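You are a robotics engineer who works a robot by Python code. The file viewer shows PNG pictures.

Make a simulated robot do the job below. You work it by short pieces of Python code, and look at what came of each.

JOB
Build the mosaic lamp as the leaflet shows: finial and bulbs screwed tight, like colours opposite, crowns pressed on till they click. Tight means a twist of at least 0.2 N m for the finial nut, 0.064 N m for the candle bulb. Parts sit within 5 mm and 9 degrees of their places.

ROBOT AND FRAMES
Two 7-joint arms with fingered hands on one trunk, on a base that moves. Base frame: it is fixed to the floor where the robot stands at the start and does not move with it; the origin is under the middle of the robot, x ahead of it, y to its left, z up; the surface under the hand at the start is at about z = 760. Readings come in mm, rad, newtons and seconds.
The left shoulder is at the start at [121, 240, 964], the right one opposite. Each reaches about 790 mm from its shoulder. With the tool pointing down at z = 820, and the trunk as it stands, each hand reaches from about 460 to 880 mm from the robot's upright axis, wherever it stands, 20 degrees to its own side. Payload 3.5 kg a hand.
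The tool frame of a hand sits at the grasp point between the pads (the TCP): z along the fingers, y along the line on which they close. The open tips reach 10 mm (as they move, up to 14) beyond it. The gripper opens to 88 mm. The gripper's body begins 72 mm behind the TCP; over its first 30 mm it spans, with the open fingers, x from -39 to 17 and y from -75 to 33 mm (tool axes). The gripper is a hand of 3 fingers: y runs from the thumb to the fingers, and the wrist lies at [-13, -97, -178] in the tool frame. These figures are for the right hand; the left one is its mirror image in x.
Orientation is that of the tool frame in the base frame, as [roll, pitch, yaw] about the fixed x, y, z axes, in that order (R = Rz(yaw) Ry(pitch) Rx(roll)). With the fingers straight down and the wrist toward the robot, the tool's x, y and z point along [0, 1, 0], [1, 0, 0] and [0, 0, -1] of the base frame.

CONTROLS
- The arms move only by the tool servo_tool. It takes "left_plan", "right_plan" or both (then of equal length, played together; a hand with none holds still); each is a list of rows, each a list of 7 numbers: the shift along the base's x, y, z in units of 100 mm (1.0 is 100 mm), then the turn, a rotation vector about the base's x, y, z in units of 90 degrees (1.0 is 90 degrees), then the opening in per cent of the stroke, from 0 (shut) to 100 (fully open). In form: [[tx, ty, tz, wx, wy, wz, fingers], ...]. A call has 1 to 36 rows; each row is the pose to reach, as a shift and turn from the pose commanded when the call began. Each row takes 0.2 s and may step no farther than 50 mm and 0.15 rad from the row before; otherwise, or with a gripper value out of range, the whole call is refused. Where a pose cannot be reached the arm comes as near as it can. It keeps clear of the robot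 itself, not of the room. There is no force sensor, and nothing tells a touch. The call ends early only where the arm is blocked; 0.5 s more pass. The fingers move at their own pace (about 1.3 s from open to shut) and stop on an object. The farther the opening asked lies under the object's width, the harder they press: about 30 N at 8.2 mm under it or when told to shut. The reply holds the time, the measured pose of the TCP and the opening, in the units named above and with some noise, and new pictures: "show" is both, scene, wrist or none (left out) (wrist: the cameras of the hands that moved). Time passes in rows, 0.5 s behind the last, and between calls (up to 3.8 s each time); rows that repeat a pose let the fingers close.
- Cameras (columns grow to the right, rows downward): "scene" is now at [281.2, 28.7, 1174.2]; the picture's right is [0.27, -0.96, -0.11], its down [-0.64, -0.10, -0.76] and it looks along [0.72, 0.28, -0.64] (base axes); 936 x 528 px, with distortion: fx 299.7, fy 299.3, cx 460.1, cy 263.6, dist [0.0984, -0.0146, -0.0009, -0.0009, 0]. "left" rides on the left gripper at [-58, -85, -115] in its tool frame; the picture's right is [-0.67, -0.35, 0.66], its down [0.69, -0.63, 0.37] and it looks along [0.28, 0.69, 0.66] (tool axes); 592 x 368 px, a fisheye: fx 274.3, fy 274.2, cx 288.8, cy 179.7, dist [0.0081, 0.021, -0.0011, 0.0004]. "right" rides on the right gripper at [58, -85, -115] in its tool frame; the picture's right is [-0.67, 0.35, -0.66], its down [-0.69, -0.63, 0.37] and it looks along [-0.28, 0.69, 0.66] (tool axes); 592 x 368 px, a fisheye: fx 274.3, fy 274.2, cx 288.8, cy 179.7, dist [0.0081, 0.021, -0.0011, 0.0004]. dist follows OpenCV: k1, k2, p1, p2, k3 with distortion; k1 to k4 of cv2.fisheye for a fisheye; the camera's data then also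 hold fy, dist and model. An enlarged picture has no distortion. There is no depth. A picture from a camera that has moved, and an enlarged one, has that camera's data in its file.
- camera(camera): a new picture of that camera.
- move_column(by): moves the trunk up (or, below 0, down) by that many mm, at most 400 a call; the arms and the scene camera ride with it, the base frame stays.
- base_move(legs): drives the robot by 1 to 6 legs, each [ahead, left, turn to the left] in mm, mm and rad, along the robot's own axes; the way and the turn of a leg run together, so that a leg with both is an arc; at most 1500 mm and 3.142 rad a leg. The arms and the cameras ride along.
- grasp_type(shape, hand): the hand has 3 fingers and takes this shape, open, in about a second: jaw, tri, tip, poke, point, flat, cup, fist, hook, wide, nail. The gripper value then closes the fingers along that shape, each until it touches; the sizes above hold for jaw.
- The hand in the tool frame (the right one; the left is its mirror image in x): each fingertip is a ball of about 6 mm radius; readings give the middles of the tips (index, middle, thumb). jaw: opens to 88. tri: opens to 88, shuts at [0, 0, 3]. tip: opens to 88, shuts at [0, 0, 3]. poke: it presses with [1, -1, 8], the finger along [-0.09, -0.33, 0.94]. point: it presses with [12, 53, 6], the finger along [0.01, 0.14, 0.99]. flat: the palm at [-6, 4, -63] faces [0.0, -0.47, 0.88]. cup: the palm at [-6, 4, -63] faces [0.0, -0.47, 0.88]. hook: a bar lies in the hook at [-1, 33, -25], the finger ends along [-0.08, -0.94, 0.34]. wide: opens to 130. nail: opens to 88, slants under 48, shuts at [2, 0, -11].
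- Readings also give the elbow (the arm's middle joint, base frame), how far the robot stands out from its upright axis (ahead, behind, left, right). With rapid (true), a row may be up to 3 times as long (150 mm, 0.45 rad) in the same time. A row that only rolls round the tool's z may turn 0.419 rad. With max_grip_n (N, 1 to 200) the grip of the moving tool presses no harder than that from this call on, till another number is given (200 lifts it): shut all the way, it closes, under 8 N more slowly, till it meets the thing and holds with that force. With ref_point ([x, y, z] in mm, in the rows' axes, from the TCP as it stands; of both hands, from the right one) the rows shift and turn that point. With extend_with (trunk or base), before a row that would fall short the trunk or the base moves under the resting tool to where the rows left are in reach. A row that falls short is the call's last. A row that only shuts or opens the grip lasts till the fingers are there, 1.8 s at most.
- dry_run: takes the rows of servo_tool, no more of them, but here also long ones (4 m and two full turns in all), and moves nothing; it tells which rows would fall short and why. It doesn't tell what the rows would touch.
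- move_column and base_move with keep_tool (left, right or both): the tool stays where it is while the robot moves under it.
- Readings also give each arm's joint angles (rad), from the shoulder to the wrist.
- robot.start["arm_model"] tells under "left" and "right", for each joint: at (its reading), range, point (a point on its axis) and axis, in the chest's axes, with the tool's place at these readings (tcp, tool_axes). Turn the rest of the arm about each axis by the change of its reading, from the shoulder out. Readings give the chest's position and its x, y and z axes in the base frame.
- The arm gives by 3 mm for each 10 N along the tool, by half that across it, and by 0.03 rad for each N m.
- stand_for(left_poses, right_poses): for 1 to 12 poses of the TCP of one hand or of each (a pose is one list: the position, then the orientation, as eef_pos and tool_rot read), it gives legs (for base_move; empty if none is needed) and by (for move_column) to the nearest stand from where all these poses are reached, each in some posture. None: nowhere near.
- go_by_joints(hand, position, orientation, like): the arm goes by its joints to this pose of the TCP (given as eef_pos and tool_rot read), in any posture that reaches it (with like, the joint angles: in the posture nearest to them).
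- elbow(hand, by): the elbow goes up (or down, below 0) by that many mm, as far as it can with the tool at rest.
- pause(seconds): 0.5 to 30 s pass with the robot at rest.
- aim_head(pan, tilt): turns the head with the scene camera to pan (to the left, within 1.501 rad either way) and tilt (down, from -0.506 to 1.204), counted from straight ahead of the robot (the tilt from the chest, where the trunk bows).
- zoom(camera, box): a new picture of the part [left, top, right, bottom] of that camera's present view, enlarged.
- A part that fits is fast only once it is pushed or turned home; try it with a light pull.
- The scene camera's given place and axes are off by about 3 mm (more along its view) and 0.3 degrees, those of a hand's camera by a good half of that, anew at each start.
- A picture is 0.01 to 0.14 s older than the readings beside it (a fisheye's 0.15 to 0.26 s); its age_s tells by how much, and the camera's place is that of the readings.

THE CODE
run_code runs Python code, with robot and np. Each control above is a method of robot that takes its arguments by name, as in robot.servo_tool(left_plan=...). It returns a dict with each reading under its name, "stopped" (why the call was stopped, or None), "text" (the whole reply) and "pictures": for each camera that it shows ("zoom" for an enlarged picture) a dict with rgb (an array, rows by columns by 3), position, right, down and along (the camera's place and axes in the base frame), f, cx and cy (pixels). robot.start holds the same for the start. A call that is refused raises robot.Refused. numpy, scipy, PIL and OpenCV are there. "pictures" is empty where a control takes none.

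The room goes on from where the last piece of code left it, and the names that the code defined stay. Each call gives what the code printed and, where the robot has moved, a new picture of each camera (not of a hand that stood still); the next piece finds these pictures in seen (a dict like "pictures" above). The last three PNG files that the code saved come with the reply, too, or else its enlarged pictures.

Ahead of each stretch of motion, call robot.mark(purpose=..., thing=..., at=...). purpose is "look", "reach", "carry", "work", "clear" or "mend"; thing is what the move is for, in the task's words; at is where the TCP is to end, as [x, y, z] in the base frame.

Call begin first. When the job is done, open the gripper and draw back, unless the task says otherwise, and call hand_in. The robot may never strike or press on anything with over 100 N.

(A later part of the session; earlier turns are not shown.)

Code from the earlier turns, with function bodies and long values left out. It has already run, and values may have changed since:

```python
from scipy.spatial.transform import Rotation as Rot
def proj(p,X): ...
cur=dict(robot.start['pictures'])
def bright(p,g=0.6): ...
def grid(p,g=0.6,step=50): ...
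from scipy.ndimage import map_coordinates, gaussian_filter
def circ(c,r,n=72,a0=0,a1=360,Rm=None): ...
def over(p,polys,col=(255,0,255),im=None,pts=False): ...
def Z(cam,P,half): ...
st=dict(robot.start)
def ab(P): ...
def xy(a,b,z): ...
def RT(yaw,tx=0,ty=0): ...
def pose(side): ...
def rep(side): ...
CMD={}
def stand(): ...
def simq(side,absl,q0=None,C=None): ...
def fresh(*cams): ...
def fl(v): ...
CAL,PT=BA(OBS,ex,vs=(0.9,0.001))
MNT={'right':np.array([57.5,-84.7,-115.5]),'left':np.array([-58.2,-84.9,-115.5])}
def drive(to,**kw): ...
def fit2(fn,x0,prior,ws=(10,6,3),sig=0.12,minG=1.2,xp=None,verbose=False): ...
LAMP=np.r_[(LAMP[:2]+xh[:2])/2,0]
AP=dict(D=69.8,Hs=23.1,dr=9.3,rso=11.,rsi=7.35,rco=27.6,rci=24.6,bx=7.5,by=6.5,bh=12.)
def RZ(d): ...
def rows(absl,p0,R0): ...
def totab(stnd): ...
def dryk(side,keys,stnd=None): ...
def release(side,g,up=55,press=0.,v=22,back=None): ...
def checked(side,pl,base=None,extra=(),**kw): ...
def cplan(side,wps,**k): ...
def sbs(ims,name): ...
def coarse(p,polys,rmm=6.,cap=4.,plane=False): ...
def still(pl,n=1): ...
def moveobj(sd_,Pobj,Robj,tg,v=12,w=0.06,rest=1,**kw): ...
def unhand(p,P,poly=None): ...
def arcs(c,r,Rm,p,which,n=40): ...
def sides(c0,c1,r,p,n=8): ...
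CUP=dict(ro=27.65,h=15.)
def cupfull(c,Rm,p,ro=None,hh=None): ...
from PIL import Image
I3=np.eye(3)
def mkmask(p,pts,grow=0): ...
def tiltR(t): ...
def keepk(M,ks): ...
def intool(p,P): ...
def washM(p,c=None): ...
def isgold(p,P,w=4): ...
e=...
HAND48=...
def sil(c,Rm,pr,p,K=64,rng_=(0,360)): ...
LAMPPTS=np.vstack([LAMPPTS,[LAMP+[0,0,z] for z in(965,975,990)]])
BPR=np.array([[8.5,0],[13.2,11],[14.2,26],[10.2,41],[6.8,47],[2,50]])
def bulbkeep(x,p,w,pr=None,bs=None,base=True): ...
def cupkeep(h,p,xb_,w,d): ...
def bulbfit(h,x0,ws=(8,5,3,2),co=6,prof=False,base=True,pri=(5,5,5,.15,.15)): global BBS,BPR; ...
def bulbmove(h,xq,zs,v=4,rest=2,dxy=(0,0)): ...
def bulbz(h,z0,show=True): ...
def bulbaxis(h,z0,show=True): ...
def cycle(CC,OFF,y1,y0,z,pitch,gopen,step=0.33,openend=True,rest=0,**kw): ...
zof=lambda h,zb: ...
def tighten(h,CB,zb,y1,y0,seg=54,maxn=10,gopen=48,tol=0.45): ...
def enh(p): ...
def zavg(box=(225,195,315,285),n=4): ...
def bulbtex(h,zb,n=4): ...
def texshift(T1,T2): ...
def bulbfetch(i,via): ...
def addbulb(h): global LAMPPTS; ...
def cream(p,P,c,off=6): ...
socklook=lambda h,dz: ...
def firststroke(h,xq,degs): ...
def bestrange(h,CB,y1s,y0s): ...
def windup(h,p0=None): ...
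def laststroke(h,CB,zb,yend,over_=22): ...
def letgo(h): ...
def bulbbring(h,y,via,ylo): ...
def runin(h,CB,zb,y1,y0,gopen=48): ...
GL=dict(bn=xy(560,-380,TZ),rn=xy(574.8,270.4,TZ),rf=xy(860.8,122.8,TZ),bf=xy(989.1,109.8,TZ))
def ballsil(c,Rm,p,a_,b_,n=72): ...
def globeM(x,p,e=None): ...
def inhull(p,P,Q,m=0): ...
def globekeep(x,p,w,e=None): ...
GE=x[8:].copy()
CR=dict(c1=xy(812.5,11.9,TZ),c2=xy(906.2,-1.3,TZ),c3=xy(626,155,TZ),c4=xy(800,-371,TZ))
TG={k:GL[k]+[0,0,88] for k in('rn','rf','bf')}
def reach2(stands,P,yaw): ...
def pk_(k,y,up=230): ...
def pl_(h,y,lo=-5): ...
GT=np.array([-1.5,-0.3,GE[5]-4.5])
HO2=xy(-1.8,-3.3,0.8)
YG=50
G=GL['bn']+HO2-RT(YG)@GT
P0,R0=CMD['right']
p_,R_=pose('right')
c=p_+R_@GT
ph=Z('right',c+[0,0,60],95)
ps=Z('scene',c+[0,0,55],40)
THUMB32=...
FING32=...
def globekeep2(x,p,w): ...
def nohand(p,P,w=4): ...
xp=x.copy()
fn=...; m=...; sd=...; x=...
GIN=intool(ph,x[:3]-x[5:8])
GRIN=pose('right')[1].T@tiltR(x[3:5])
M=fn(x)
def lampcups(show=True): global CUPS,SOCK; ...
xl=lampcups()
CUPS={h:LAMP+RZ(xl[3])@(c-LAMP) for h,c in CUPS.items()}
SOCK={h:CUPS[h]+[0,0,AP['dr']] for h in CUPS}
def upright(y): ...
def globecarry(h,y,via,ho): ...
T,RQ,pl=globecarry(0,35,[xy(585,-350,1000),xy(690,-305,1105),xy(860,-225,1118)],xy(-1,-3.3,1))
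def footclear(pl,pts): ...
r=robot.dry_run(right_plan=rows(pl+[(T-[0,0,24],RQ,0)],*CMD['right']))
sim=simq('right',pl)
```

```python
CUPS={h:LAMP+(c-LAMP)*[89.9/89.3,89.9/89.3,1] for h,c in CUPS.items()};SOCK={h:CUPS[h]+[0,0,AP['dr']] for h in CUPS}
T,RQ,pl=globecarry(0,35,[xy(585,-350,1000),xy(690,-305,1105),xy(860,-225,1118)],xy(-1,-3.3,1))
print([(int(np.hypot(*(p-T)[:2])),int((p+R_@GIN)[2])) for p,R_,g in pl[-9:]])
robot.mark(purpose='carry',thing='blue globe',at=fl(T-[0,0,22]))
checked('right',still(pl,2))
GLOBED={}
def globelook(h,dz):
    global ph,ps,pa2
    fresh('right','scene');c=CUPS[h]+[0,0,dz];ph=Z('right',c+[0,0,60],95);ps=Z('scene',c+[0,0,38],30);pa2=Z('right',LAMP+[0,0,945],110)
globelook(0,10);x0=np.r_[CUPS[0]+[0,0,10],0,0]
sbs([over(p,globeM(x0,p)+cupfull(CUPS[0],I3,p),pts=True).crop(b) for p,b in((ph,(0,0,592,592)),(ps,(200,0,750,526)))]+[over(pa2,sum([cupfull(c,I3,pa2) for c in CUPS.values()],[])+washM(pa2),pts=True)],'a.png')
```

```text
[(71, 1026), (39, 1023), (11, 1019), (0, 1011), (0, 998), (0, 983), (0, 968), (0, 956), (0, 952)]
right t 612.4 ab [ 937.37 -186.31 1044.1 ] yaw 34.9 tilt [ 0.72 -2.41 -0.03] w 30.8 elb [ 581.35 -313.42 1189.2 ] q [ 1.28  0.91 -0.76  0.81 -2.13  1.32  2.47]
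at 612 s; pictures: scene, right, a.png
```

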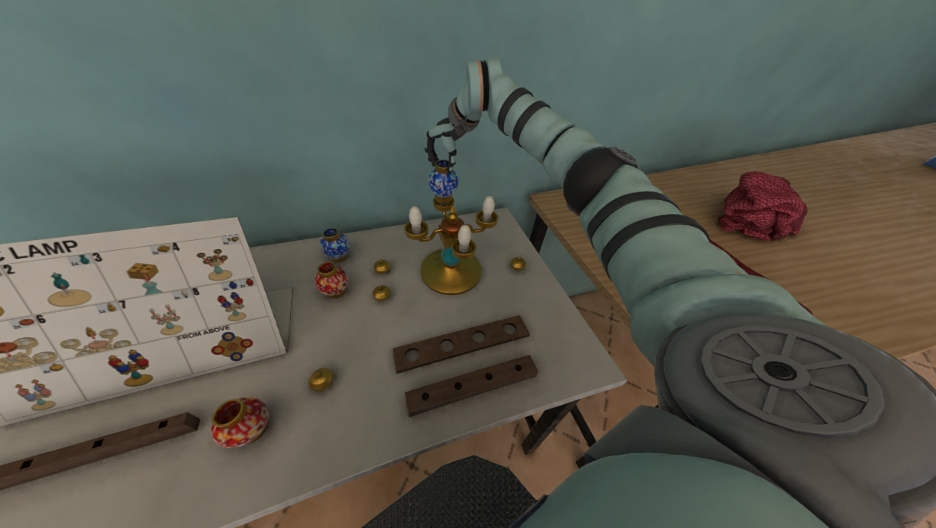

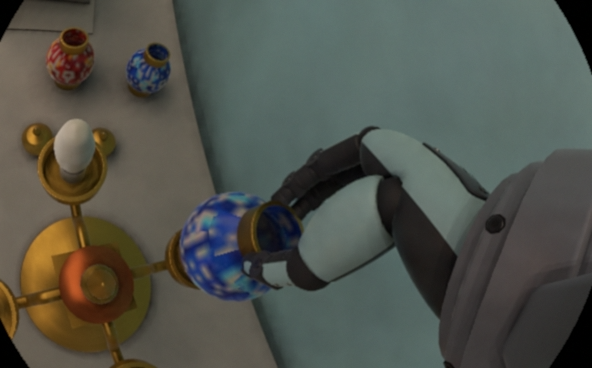

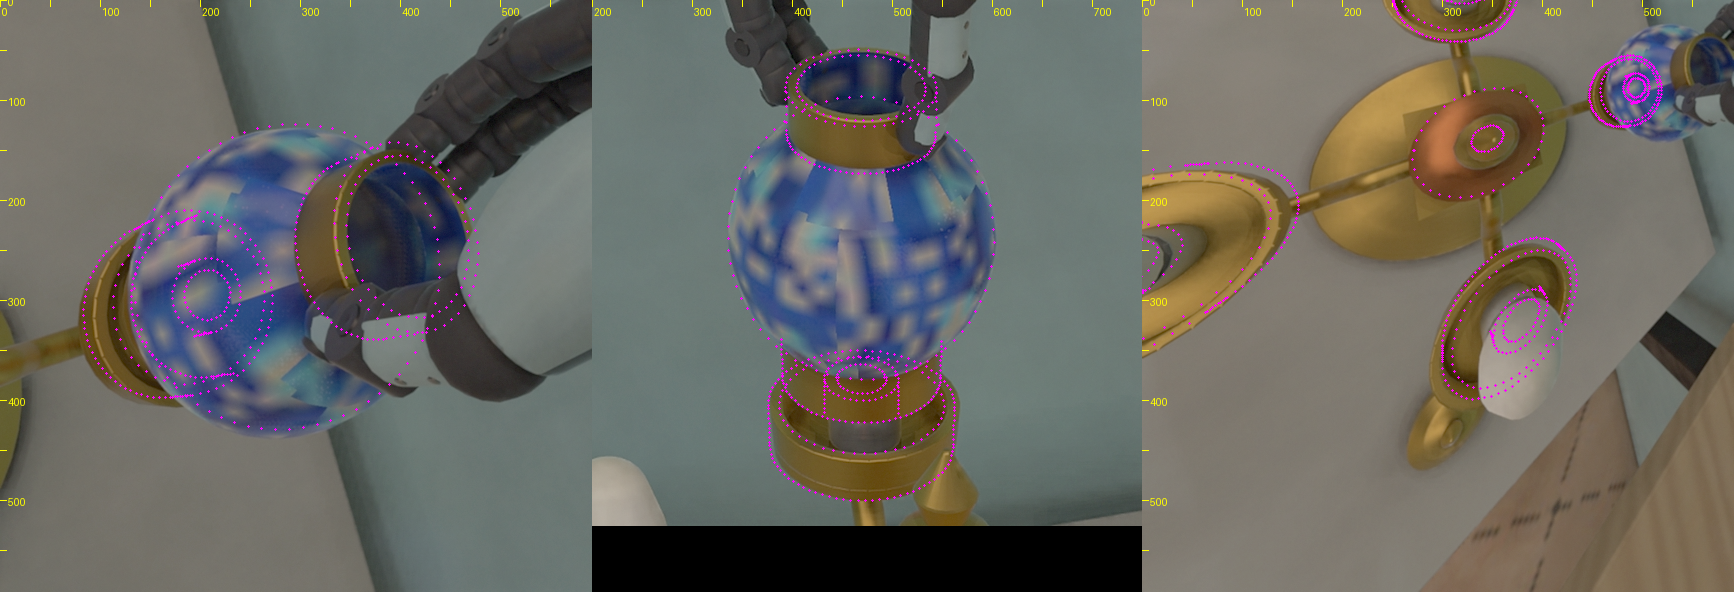

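```python
def cupM(h,p):
    c=CUPS[h];ro,hh=CUP['ro'],CUP['h']
    return [circ(c,ro,n=72),circ(c,AP['rci'],n=72),arcs(c-[0,0,hh],ro,I3,p,'near')]+sides(c-[0,0,hh],c,ro,p)
def others(p,h,d):
    "outlines of things that may stand in front"
    o=[sil(LAMP+[0,0,942.4]-d,I3,[[12.6,0],[12.6,18],[9,32],[1,46]],p)]
    for k in CUPS:
        if k==h: continue
        if k in GLOBED: c=CUPS[k]+[0,0,-11]-d;o+=[ballsil(c+[0,0,GE[8]],I3,p,GE[6],GE[7]),sil(c,I3,[[20.4,78],[20.4,93]] if GLOBED[k]<2 else [[20.4,78],[24,93],[24,100],[5,112],[1,124]],p)]
        else: o.append(sil(SOCK[k]-d,I3,BPR,p))
    dist=np.linalg.norm((CUPS[h]-p['position'])[:2]);return [q for q in o if np.linalg.norm((q.mean(0)-p['position'])[:2])<dist and ((q-p['position'])@p['along']).min()>20]
def globefit(h,x0,ws=(10,6,4,3,2),co=5):
    x0=np.array(x0[:5],float);P_=(ph,ps)
    def keeps(x,p,d,w):
        X=np.r_[x[:3]-d,x[3:5]];G_=globeM(X,p);kg=globekeep2(X,p,w);M=[l_-d for l_ in cupM(h,p)];Rm=tiltR(x[3:5]);foot=sil(X[:3],Rm,[[GE[0],max(0,CUPS[h][2]-x[2])],[GE[0],16]],p)
        kc=[~inhull(p,l_,G_[8],w+1)&~inhull(p,l_,foot,w+1)&(unhand(p,l_,THUMB32) if p is ph else nohand(p,l_,w+1)|(i==1)) for i,l_ in enumerate(M)]
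        for i in(3,6,7):
            o=p['position'];t=(CUPS[h][2]-d[2]-o[2])/(G_[i][:,2]-o[2]);hit=o+(G_[i]-o)*t[:,None];below=G_[i][:,2]<CUPS[h][2]-d[2]+.5
            kg[i]&=~below|(np.hypot(*(hit-CUPS[h]+d)[:,:2].T)<AP['rci']-1)
        kk=kg+kc
        if p is ps:
            for q in others(p,h,d): kk=[k&~inhull(p,l_,q,w+1) for k,l_ in zip(kk,G_+M)]
        return kk
    d=[]
    for p in P_: d.append(-coarse(p,keepk(cupM(h,p),keeps(x0,p,np.zeros(3),4)[9:]),4))
    if co:
        M=[l_-d[1] for l_ in globeM(x0,ps)];x0[:3]+=coarse(ps,keepk(M,keeps(x0,ps,d[1],3)[:9]),co)
    wk=[unhand(pa2,l_,HAND48)&~inhull(pa2,l_,globeM(x0,pa2)[8],8) for l_ in washM(pa2)];wk[2][:]=False
    for k in GLOBED:
        if k!=h: wk=[a_&~inhull(pa2,l_,ballsil(CUPS[k]+[0,0,35],I3,pa2,38,39),6) for a_,l_ in zip(wk,washM(pa2))]
    x=np.r_[x0,d[0],d[1],0,0,0];xp=np.r_[x0,np.zeros(9)]
    for w in ws:
        KK=[keeps(x,p,dd,w) for p,dd in((ph,x[5:8]),(ps,x[8:11]))]
        fn=lambda x:[(p,l_-dd) for p,dd,kk in((ph,x[5:8],KK[0]),(ps,x[8:11],KK[1])) for l_ in keepk(globeM(x,p)+cupM(h,p),kk)]+[(pa2,l_-x[5:8]+x[11:14]) for l_ in keepk(washM(pa2),wk)]
        x,m,sd=fit2(fn,x,[5,5,5,.1,.1,2,2,2,1,1,1,.7,.7,.5],ws=(w,),minG=0.4,xp=xp)
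    global GIN,GRIN
    GIN=intool(ph,x[:3]-x[5:8]);GRIN=pose('right')[1].T@tiltR(x[3:5])
    print('foot-cup',ab(x[:3]-CUPS[h]),'tilt',np.degrees(x[3:5]),'d',x[5:],'m %.2f'%m,'sd',sd[:3],'rim in tool',GIN+GRIN[:,2]*GE[5])
    M=fn(x);sbs([over(p,[l_ for q,l_ in M if q is p],pts=True).crop(b) for p,b in((ph,(0,0,592,592)),(ps,(200,0,750,526)))],'a.png');return x
xg=globefit(0,x0)
```

```text
foot-cup [-1.21  1.43 10.34] tilt [0.5 1.5] d [ 1.79  2.01 -0.07  1.03  0.86 -1.04  0.51  0.75  0.5 ] m 0.31 sd [0.15 0.07 0.17] rim in tool [-4.68 -0.98 -1.4 ]
at 612 s; pictures: a.png
```

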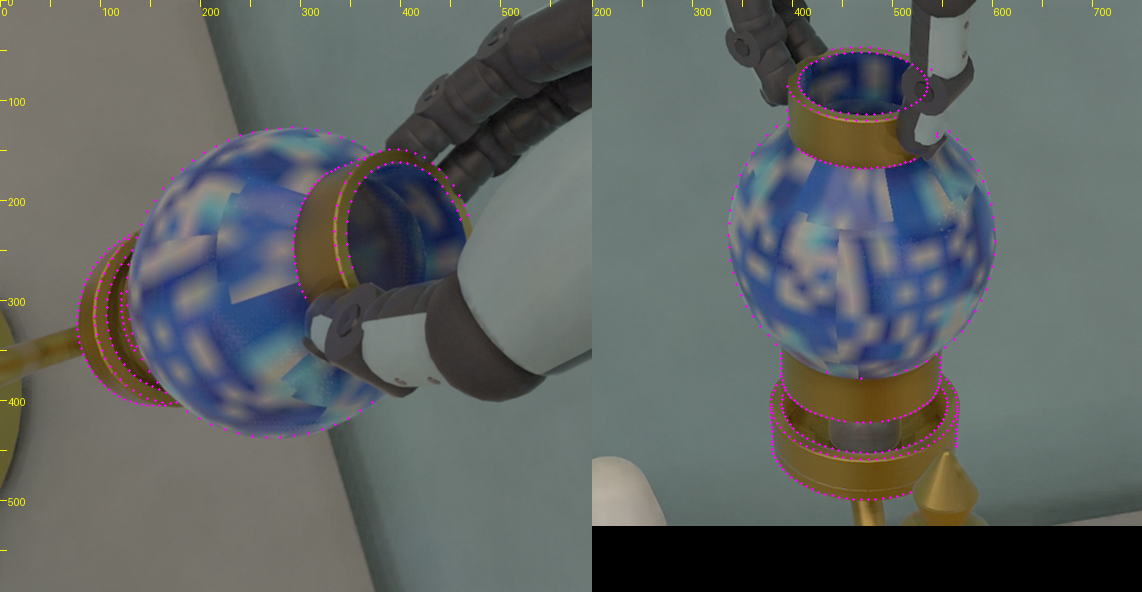

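```python
def globedown(h,xg,z):
    moveobj('right',xg[:3],tiltR(xg[3:5]),[(CUPS[h]+[0,0,4],I3,dict(v=3.5)),(CUPS[h]+[0,0,z],I3,dict(v=4))],rest=2)
    globelook(h,z);return globefit(h,np.r_[CUPS[h]+[0,0,z],0,0],ws=(8,5,3,2),co=4)
xg=globedown(0,xg,-9)
```

```text
right t 614.9 ab [ 935.45 -187.49 1025.6 ] yaw 35.0 tilt [-0.03 -3.5   0.  ] w 30.8 elb [ 581.25 -319.05 1176.2 ] q [ 1.23  0.91 -0.74  0.86 -2.15  1.26  2.5 ]
foot-cup [ 0.51 -0.3  -8.81] tilt [0.52 0.02] d [ 1.43  2.06 -0.81 -0.06  1.   -0.38  0.62  0.73  0.49] m 0.33 sd [0.23 0.19 0.2 ] rim in tool [-4.7  -1.28 -1.34]
at 615 s; pictures: scene, right, a.png
```

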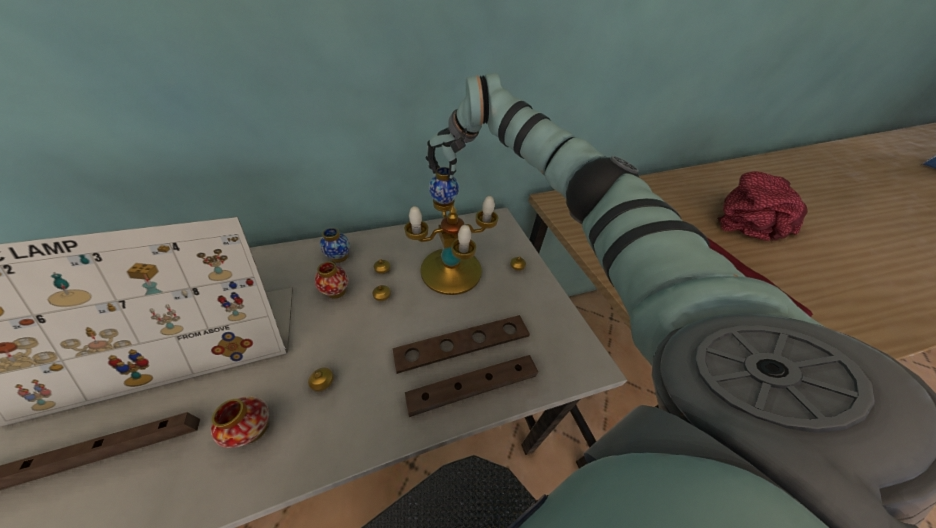

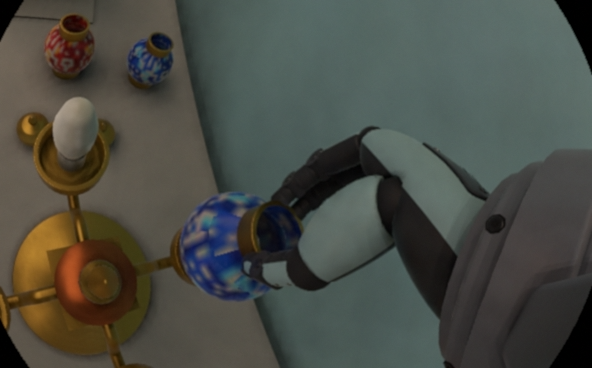

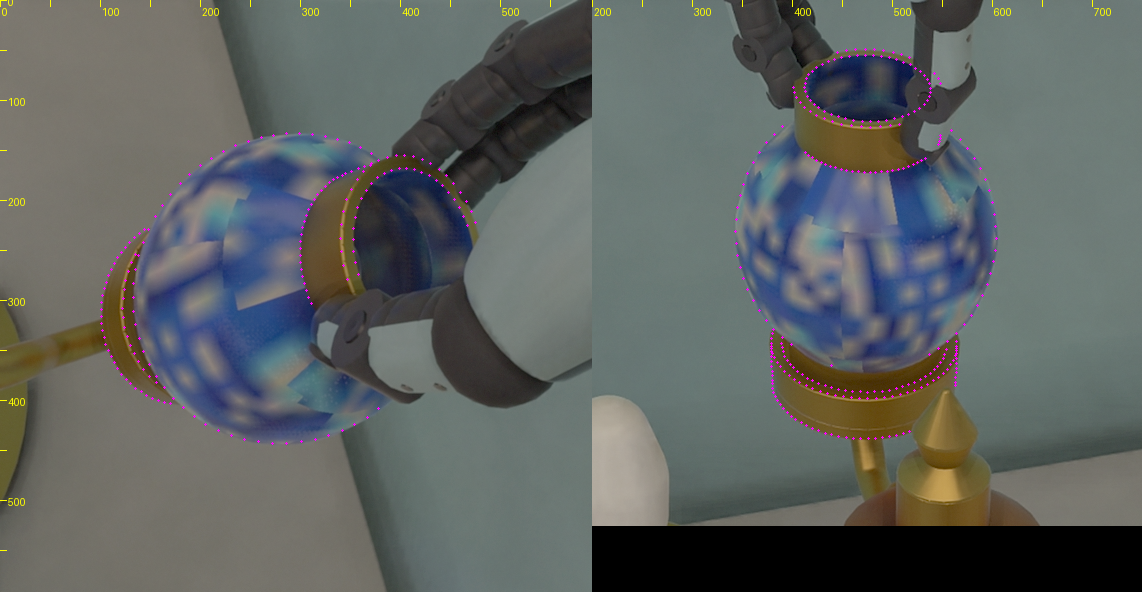

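```python
moveobj('right',xg[:3],I3,[(np.r_[xg[:2],CUPS[0][2]-13.5],I3,dict(v=2.5))],rest=2)
globelook(0,-11);xg=globefit(0,np.r_[CUPS[0]+[0,0,-11],0,0],ws=(8,5,3,2),co=4)
```

```text
right t 616.2 ab [ 936.49 -187.43 1022.  ] yaw 35.0 tilt [-0.03 -3.5   0.  ] w 30.8 elb [ 577.01 -320.93 1174.  ] q [ 1.23  0.91 -0.74  0.85 -2.14  1.25  2.5 ]
foot-cup [ -1.44  -1.05 -10.44] tilt [0.13 0.3 ] d [ 1.52  1.18  0.79  0.22  1.02 -0.4   0.24  0.91  0.76] m 0.30 sd [0.25 0.19 0.21] rim in tool [-4.93 -1.31 -1.9 ]
at 616 s; pictures: scene, a.png
```

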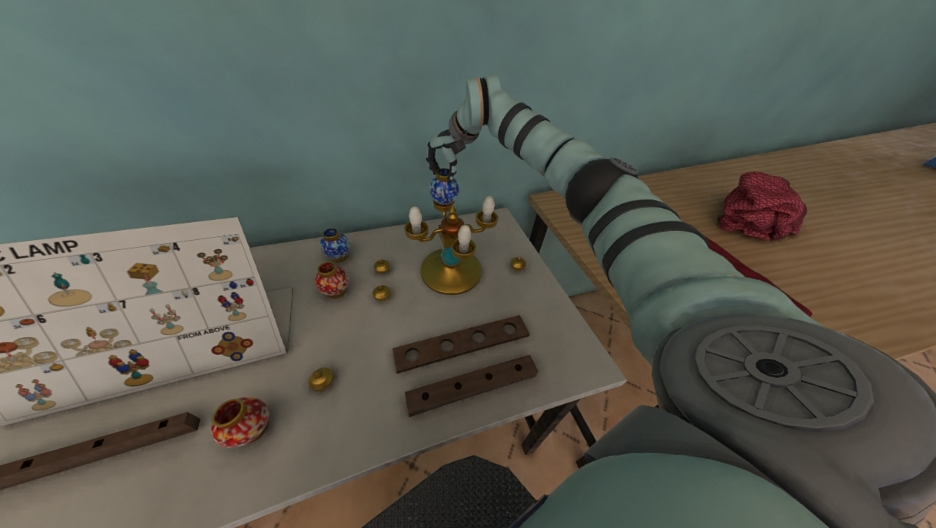

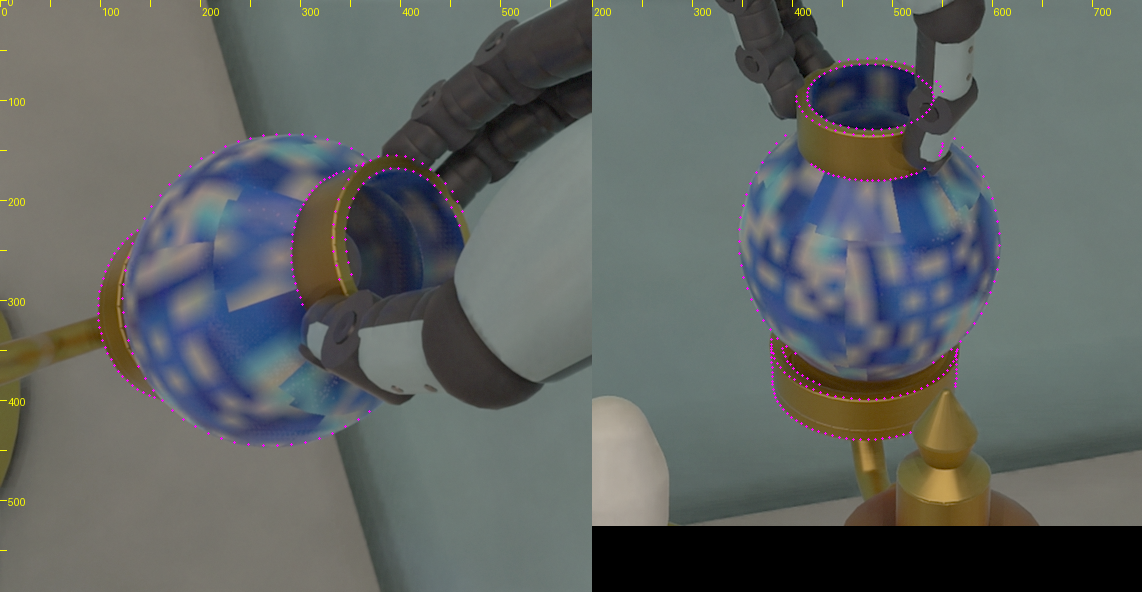

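```python
def seqtest(s,L_):
    keys=[(CMD['right'][0]+[0,0,70],CMD['right'][1])]
    T_=totab(s);out=[]
    for k,y,h,y2 in L_:
        ks=[(xy(800,-100,1140),RT(y2))]+pk_(k,y,230 if k[0]!='c' else 250)+pl_(h,y2)
        out.append('%s>%d %s'%(k,h,dryk('right',ks,s)))
    print(s,' | '.join(out))
L_=(('rf',35,270,35),('bf',25,180,35),('rn',60,90,45),('c4',35,270,35),('c2',35,0,35),('c1',35,90,35),('c3',70,180,45))
for s in[(183,110,36),(183,130,34),(183,110,40),(183,80,38)]: seqtest(s,L_)
print(st['right joints allow a turn about the tool\'s z of'])
```

```text
(183, 110, 36) rf>270 OK | bf>180 OK | rn>90 2, 3, 4, 5|joint 5, 7|105.0,0.052 | c4>270 OK | c2>0 OK | c1>90 OK | c3>180 OK
(183, 130, 34) rf>270 OK | bf>180 OK | rn>90 2, 3, 4, 5|joint 5, 7|86.0,0.052 | c4>270 3|the arm is stretched|18.0,0.0 | c2>0 OK | c1>90 OK | c3>180 OK
(183, 110, 40) rf>270 OK | bf>180 OK | rn>90 2, 3, 4, 5|joint 5, 7|99.0,0.052 | c4>270 OK | c2>0 OK | c1>90 OK | c3>180 OK
(183, 80, 38) rf>270 3|joint 5, 7|58.0,0.017 | bf>180 OK | rn>90 2, 3, 4, 5|joint 5, 7|130.0,0.07 | c4>270 OK | c2>0 OK | c1>90 OK | c3>180 OK
[0.349, -0.349]
at 616 s; pictures: scene
```

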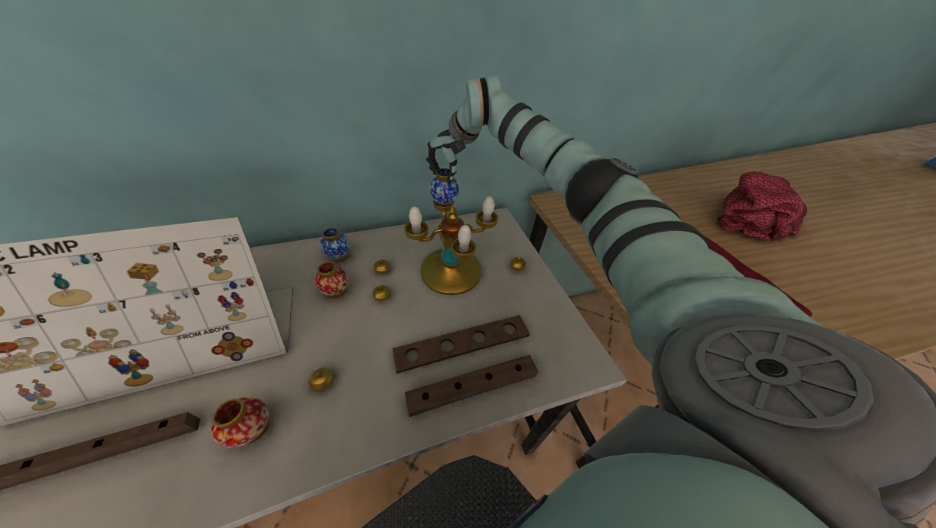

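```python
s=(183,115,36)
for k,h,y2 in(('rn',90,60),('rf',270,35),('bf',180,45),('c3',180,45),('c1',90,45),('c2',0,35),('c4',270,35)):
    print(k,[(y,dryk('right',[(xy(800,-100,1140),RT(y2))]+pk_(k,y,230 if k[0]!='c' else 250)+pl_(h,y2),s)[:14]) for y in ((80,95,110,125) if k in('rn','c3') else(10,25,40,55,70))])
```

```text
rn [(80, 'OK'), (95, 'OK'), (110, 'OK'), (125, 'OK')]
rf [(10, '2, 3, 4, 5|joi'), (25, '2, 3, 4|joint '), (40, 'OK'), (55, 'OK'), (70, 'OK')]
bf [(10, '2, 3, 4|joint '), (25, 'OK'), (40, 'OK'), (55, '3, 4|the arm i'), (70, '2, 3, 4|the ar')]
c3 [(80, 'OK'), (95, 'OK'), (110, 'OK'), (125, 'OK')]
c1 [(10, '2, 3, 4, 5|joi'), (25, '3, 4|joint 5, '), (40, 'OK'), (55, 'OK'), (70, 'OK')]
c2 [(10, '2, 3, 4|joint '), (25, 'OK'), (40, 'OK'), (55, 'OK'), (70, 'OK')]
c4 [(10, 'OK'), (25, 'OK'), (40, '3|the arm is s'), (55, '3, 4|the arm i'), (70, '3, 4|the arm i')]
at 616 s; pictures: scene
```

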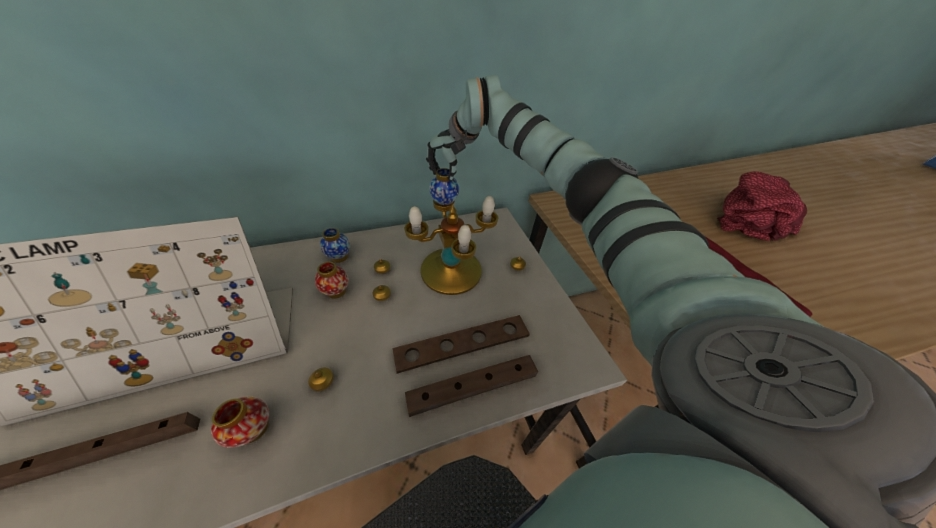

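```python
GLOBED[0]=1
robot.mark(purpose='clear',thing='blue globe',at=fl(CMD['right'][0]+[0,0,100]))
release('right',72,up=100)
robot.mark(purpose='reach',thing='red globe',at=fl(TG['rf']))
drive((183,112,36))
fresh('scene')
GP={k:Z('scene',GL[k]+[0,0,46],30) for k in('rn','rf','bf')}
sbs([over(p,globeM(np.r_[GL[k],0,0],p),pts=True).crop((200,0,740,526)) for k,p in GP.items()],'a.png')
ps=Z('scene',LAMP+[0,0,965],50);over(ps,sum([cupM(h,ps) for h in CUPS],[])+globeM(np.r_[CUPS[0]+[0,0,-11.3],0,0],ps),pts=True).save('b.png')
```

```text
right t 619.2 ab [ 936.6  -186.95 1119.1 ] yaw 35.0 tilt [-0.03 -3.5   0.  ] w 65.0 elb [ 584.58 -311.93 1230.  ] q [ 1.43  0.95 -0.8   0.79 -2.15  1.44  2.44]
[185.87 117.96  36.11] 2.2
left t 621.4 ab [ 297.35  665.6  1285.2 ] yaw 35.8 tilt [ 0.15 -0.11 -0.  ] w 87.6 elb [ -53.34  551.09 1368.1 ] q [ 0.16  2.11  0.41  1.8   2.39 -1.52  0.92]
right t 621.4 ab [ 948.16  223.78 1120.2 ] yaw 56.9 tilt [-0.03 -3.9   0.  ] w 65.0 elb [ 670.34  -24.33 1229.1 ] q [ 1.42  0.95 -0.8   0.81 -2.15  1.44  2.44]
at 621 s; pictures: scene, right, left, a.png, b.png
```

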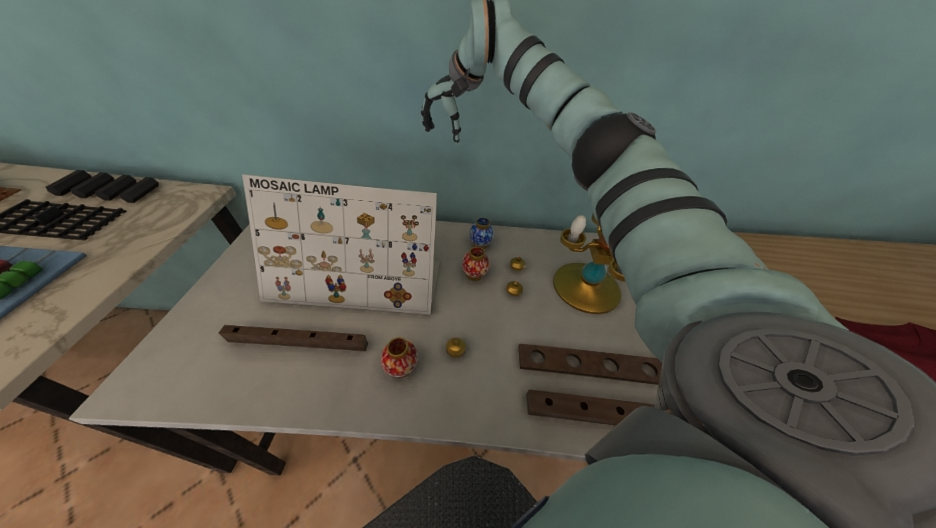

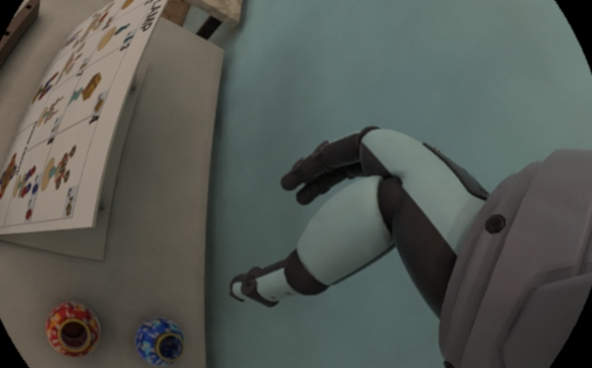

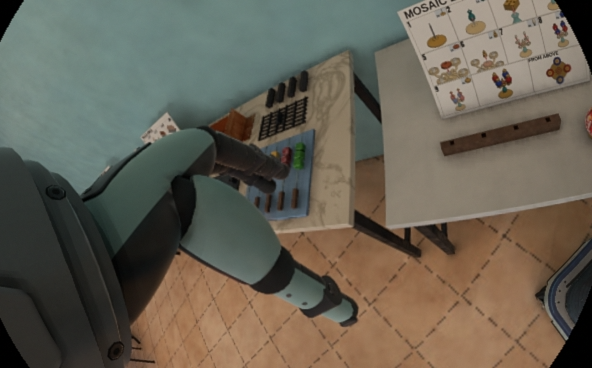

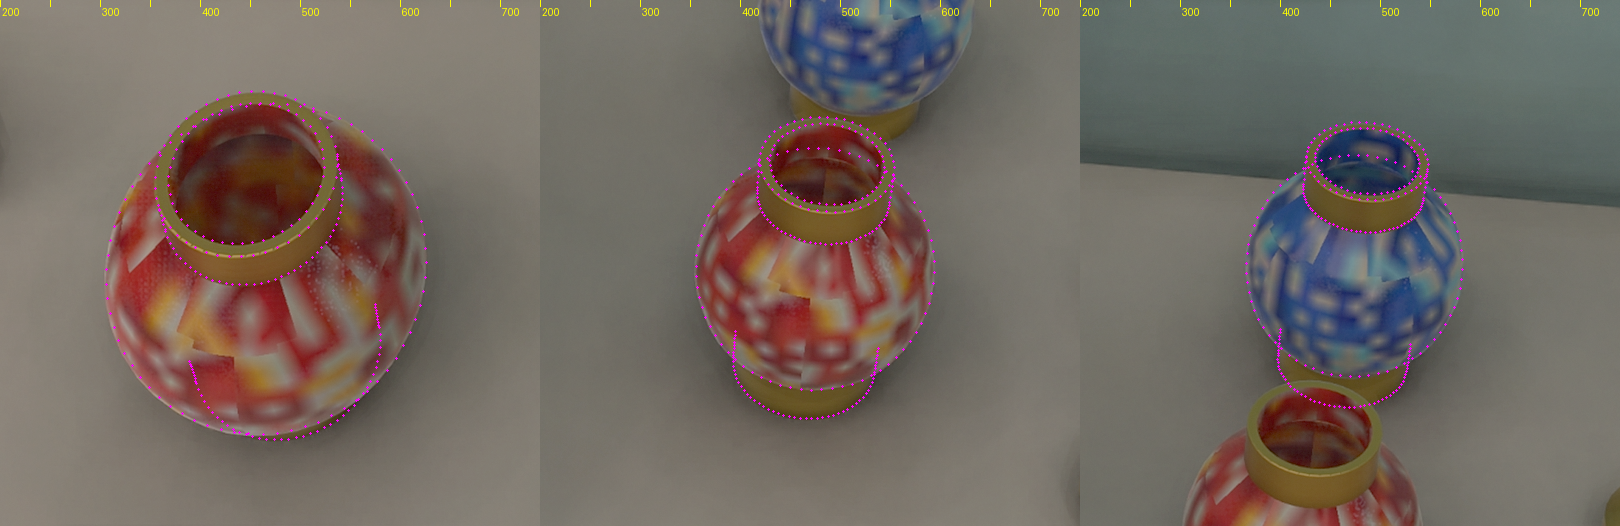

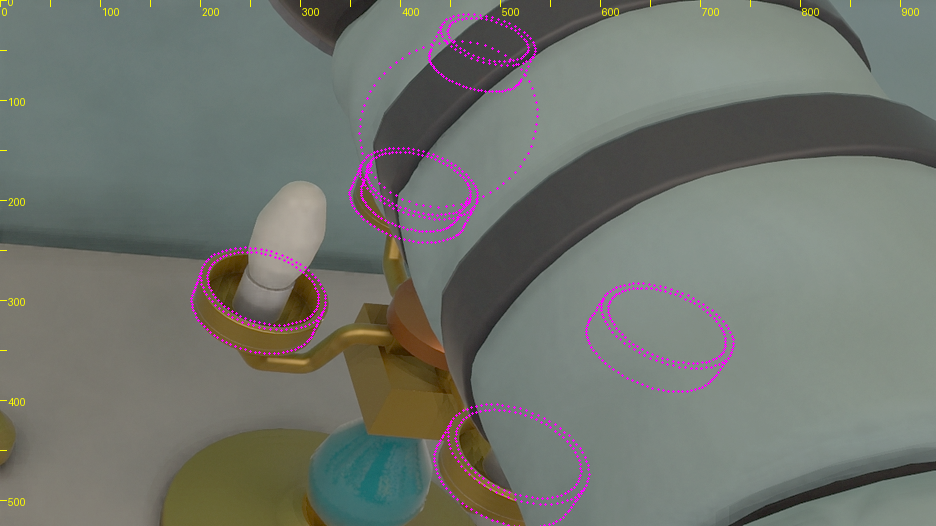

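```python
import inspect
print(GL,GT,HO2,GE,CR,GIN,GRIN,MNT,CAL,BPR)
rep('right');rep('left');print(stand())
fresh('scene','right')
grid(cur['scene']).save('a.png');grid(cur['right']).save('b.png')
```

```text
{'bn': array([ 628.81, -229.16,  761.5 ]), 'rn': array([496.42, 395.49, 761.5 ]), 'rf': array([809.31, 316.99, 761.5 ]), 'bf': array([937.24, 334.  , 761.5 ])} [-1.5  -0.3  88.09] [-0.99 -3.63  0.8 ] [23.3  14.   20.4  17.38 78.73 92.59 37.52 38.93 45.62] {'c1': array([788.04, 198.22, 761.5 ]), 'c2': array([882.27, 206.9 , 761.5 ]), 'c3': array([573.66, 294.65, 761.5 ]), 'c4': array([ 863.83, -177.31,  761.5 ])} [ 1.21 -1.53 90.49] [[-0.75  0.66 -0.07]
 [ 0.67  0.75  0.  ]
 [ 0.05 -0.04 -1.  ]] {'right': array([  57.5,  -84.7, -115.5]), 'left': array([ -58.2,  -84.9, -115.5])} {'scene': array([-2.18,  2.84, -1.59,  0.  ,  0.  ,  0.01]), 'left': array([ 0.44, -0.46,  2.97,  0.  , -0.  ,  0.  ]), 'right': array([ 0.73,  0.1 , -0.5 , -0.  , -0.  , -0.  ])} [[ 9.46  0.  ]
 [13.28 11.28]
 [14.18 28.02]
 [10.12 41.74]
 [ 8.51 45.16]
 [ 1.94 49.66]]
right t 621.4 ab [ 948.16  223.78 1120.2 ] yaw 56.9 tilt [-0.03 -3.9   0.  ] w 65.0 elb [ 670.34  -24.33 1229.1 ] q [ 1.42  0.95 -0.8   0.81 -2.15  1.44  2.44]
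left t 621.4 ab [ 297.35  665.6  1285.2 ] yaw 35.8 tilt [ 0.15 -0.11 -0.  ] w 87.6 elb [ -53.34  551.09 1368.1 ] q [ 0.16  2.11  0.41  1.8   2.39 -1.52  0.92]
[185.87 117.96  36.11]
at 621 s; pictures: a.png, b.png
```

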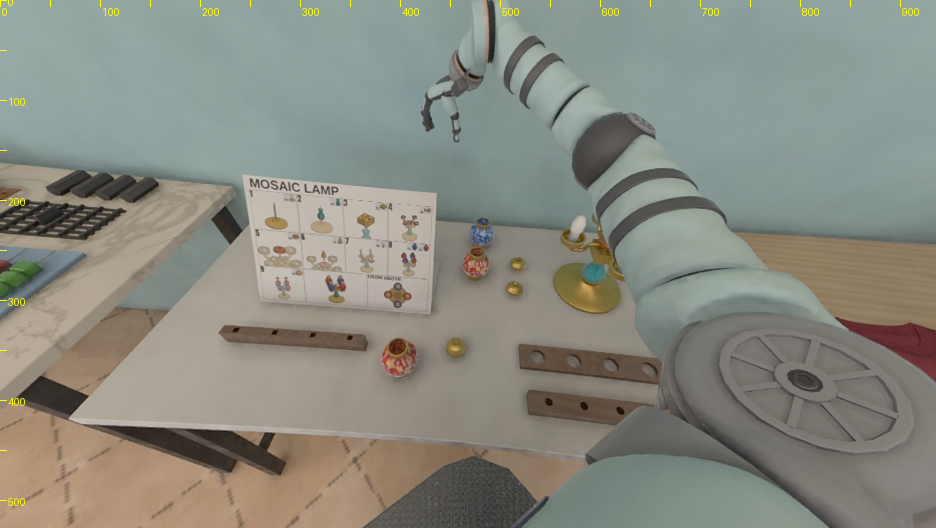

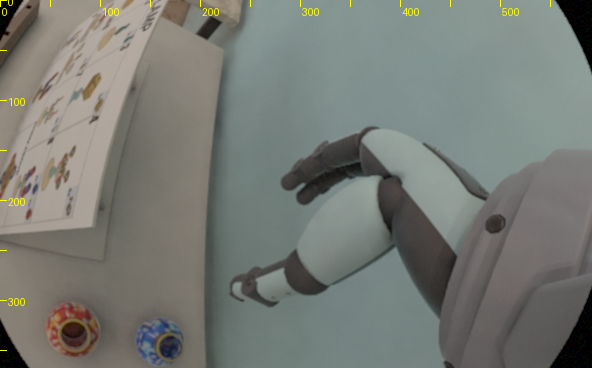

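```python
p=robot.zoom(camera='scene',box=[250,225,440,320])['pictures']['zoom'];Image.fromarray(p['rgb']).save('a.png')
ims=[]
for k in('c1','c2','c3'):
    p=Z('scene',CR[k]+[0,0,20],14);ims.append(bright(p,0.7).crop((200,0,736,526)))
sbs(ims,'b.png')
print(p['rgb'].shape,p['f'])
ps=Z('scene',GL['rf']+[0,0,45],30);ph=Z('right',GL['rf']+[0,0,45],45)
sbs([over(q,globeM(np.r_[GL['rf'],0,0],q),pts=True) for q in(ps,ph)],'c.png')
```

```text
(526, 936, 3) 5031.6
at 621 s; pictures: a.png, b.png, c.png
```

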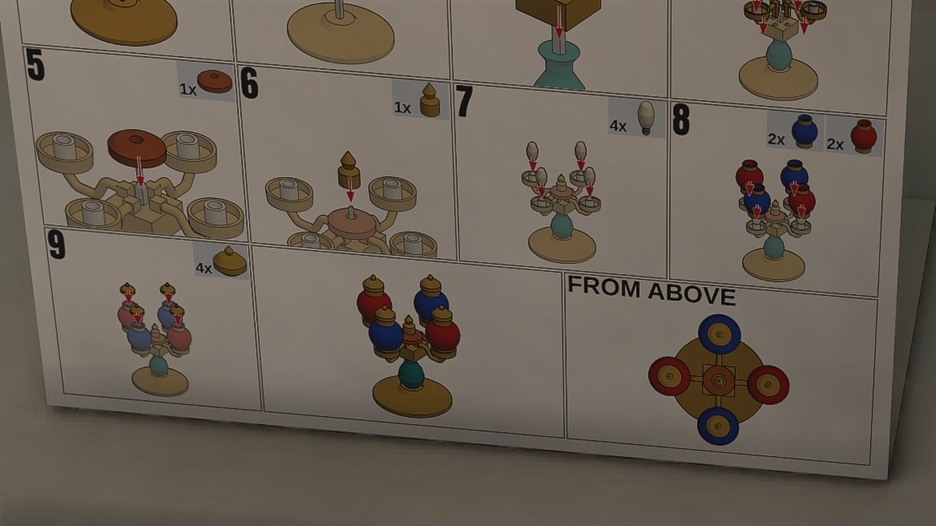

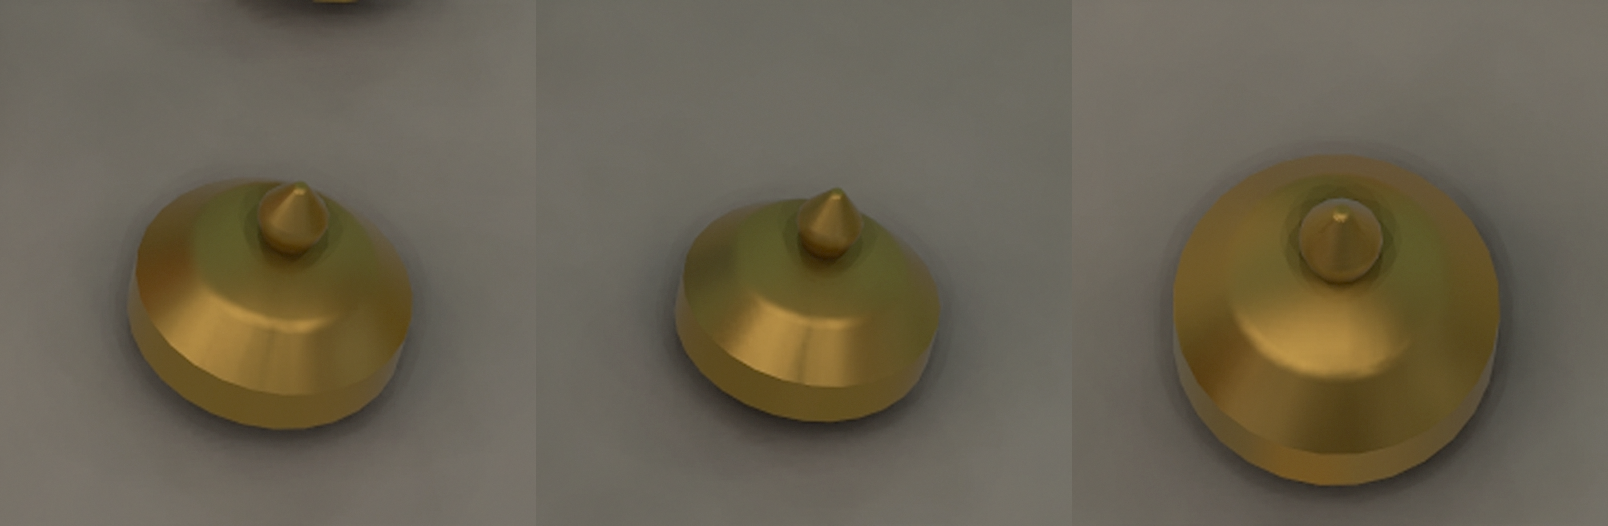

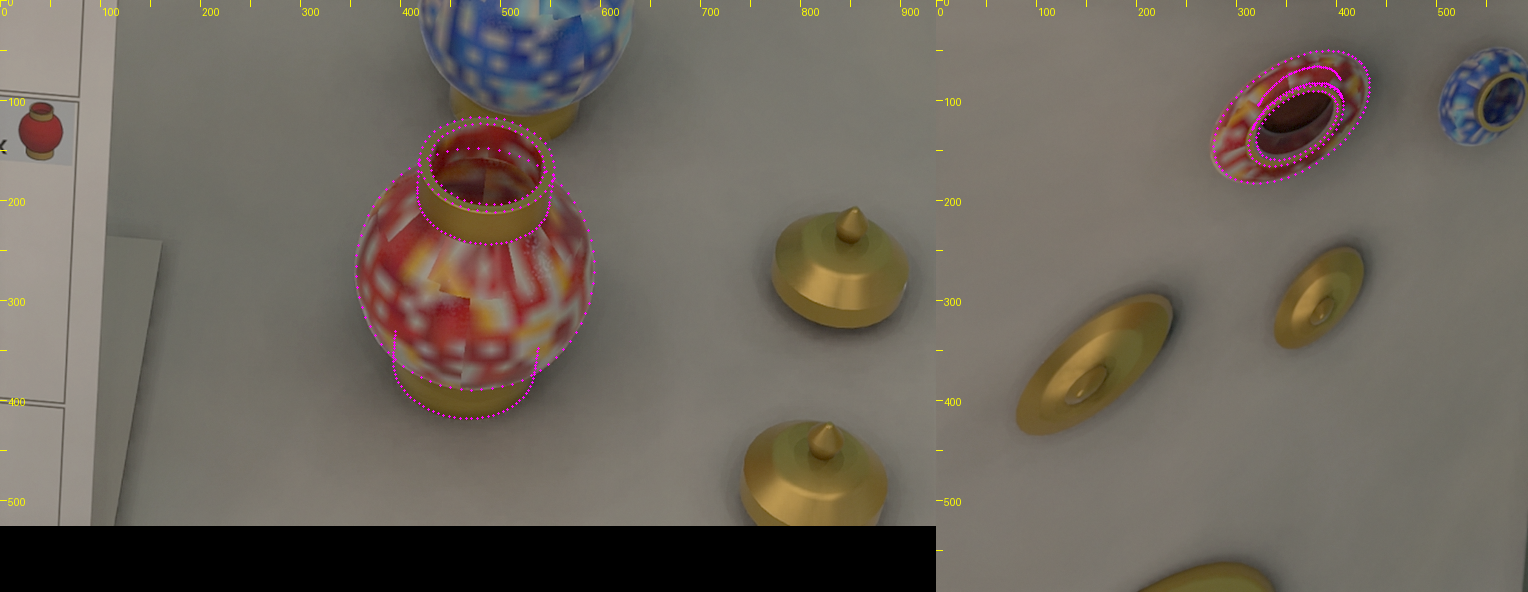

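```python
def fitglobe(p,c,keep=None):
    x=np.r_[c[:2]]
    for w in(6,4,2):
        X=np.r_[x,c[2],0,0];kk=globekeep(X,p,w)
        if keep: kk=[k&keep(l_) for k,l_ in zip(kk,globeM(X,p))]
        fn=lambda x:[(p,l_) for l_ in keepk(globeM(np.r_[x,c[2],0,0],p),kk)]
        x,m,sd=fit2(fn,x,[5,5],ws=(w,),minG=0.4)
    return np.r_[x,c[2]],m,sd
for k in('rf','bf','rn'):
    p=Z('scene',GL[k]+[0,0,45],30);c,m,sd=fitglobe(p,GL[k]);print(k,'scene',ab(c-GL[k]),m,sd)
for k in('rf','bf'):
    p=Z('right',GL[k]+[0,0,45],45);c,m,sd=fitglobe(p,GL[k]);print(k,'hand',ab(c-GL[k]),m,sd)
# crowns
def crownM(c,Rm,p,e):
    R_,z0,z1,zt,rk,zk=e;zz=Rm[:,2]
    return [arcs(c+z0*zz,R_,Rm,p,'near'),arcs(c+z1*zz,R_,Rm,p,'near')]+sides(c+z0*zz,c+z1*zz,R_,p,n=5)+[arcs(c+z1*zz,R_,Rm,p,'far')]
PC={k:Z('scene',CR[k]+[0,0,20],14) for k in('c1','c2','c3')}
PH={k:Z('right',CR[k]+[0,0,20],25) for k in('c1','c2')}
e=[24,8,16,40,5,30]
sbs([over(PC[k],crownM(CR[k],I3,PC[k],e),pts=True).crop((200,0,736,526)) for k in PC],'a.png')
sbs([over(PH[k],crownM(CR[k],I3,PH[k],e),pts=True) for k in PH],'b.png')
```

```text
rf scene [-0.36  0.37  0.  ] 0.2573281009842249 [0.06 0.04]
bf scene [-0.55  0.13  0.  ] 0.2544888037094786 [0.08 0.04]
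rn scene [-0.29  0.28  0.  ] 0.2501687046639307 [0.04 0.04]
rf hand [-1.6   0.57  0.  ] 0.43559873445116004 [0.04 0.05]
bf hand [-1.71  0.26  0.  ] 0.2309688951586147 [0.05 0.03]
Traceback (most recent call last):
  File "code252", line 18, in <module>
    PH={k:Z('right',CR[k]+[0,0,20],25) for k in('c1','c2')}
          ~^^^^^^^^^^^^^^^^^^^^^^^^^^^
  File "code14", line 3, in Z
    p=zat(cam,P,half,pic=corr(cur[cam],cam)); q=corr(p,cam);q['raw']={k:v for k,v in p.items() if k!='rgb'};q['cam']=cam;return q
  File "code5", line 41, in zat
    p=robot.zoom(camera=cam,box=box)['pictures']['zoom']
      ~~~~~~~~~~^^^^^^^^^^^^^^^^^^^^
Refused: 375 is not a number from 0 to 368
at 621 s; pictures: 1376_zoom.png, 1377_zoom.png, 1378_zoom.png
```

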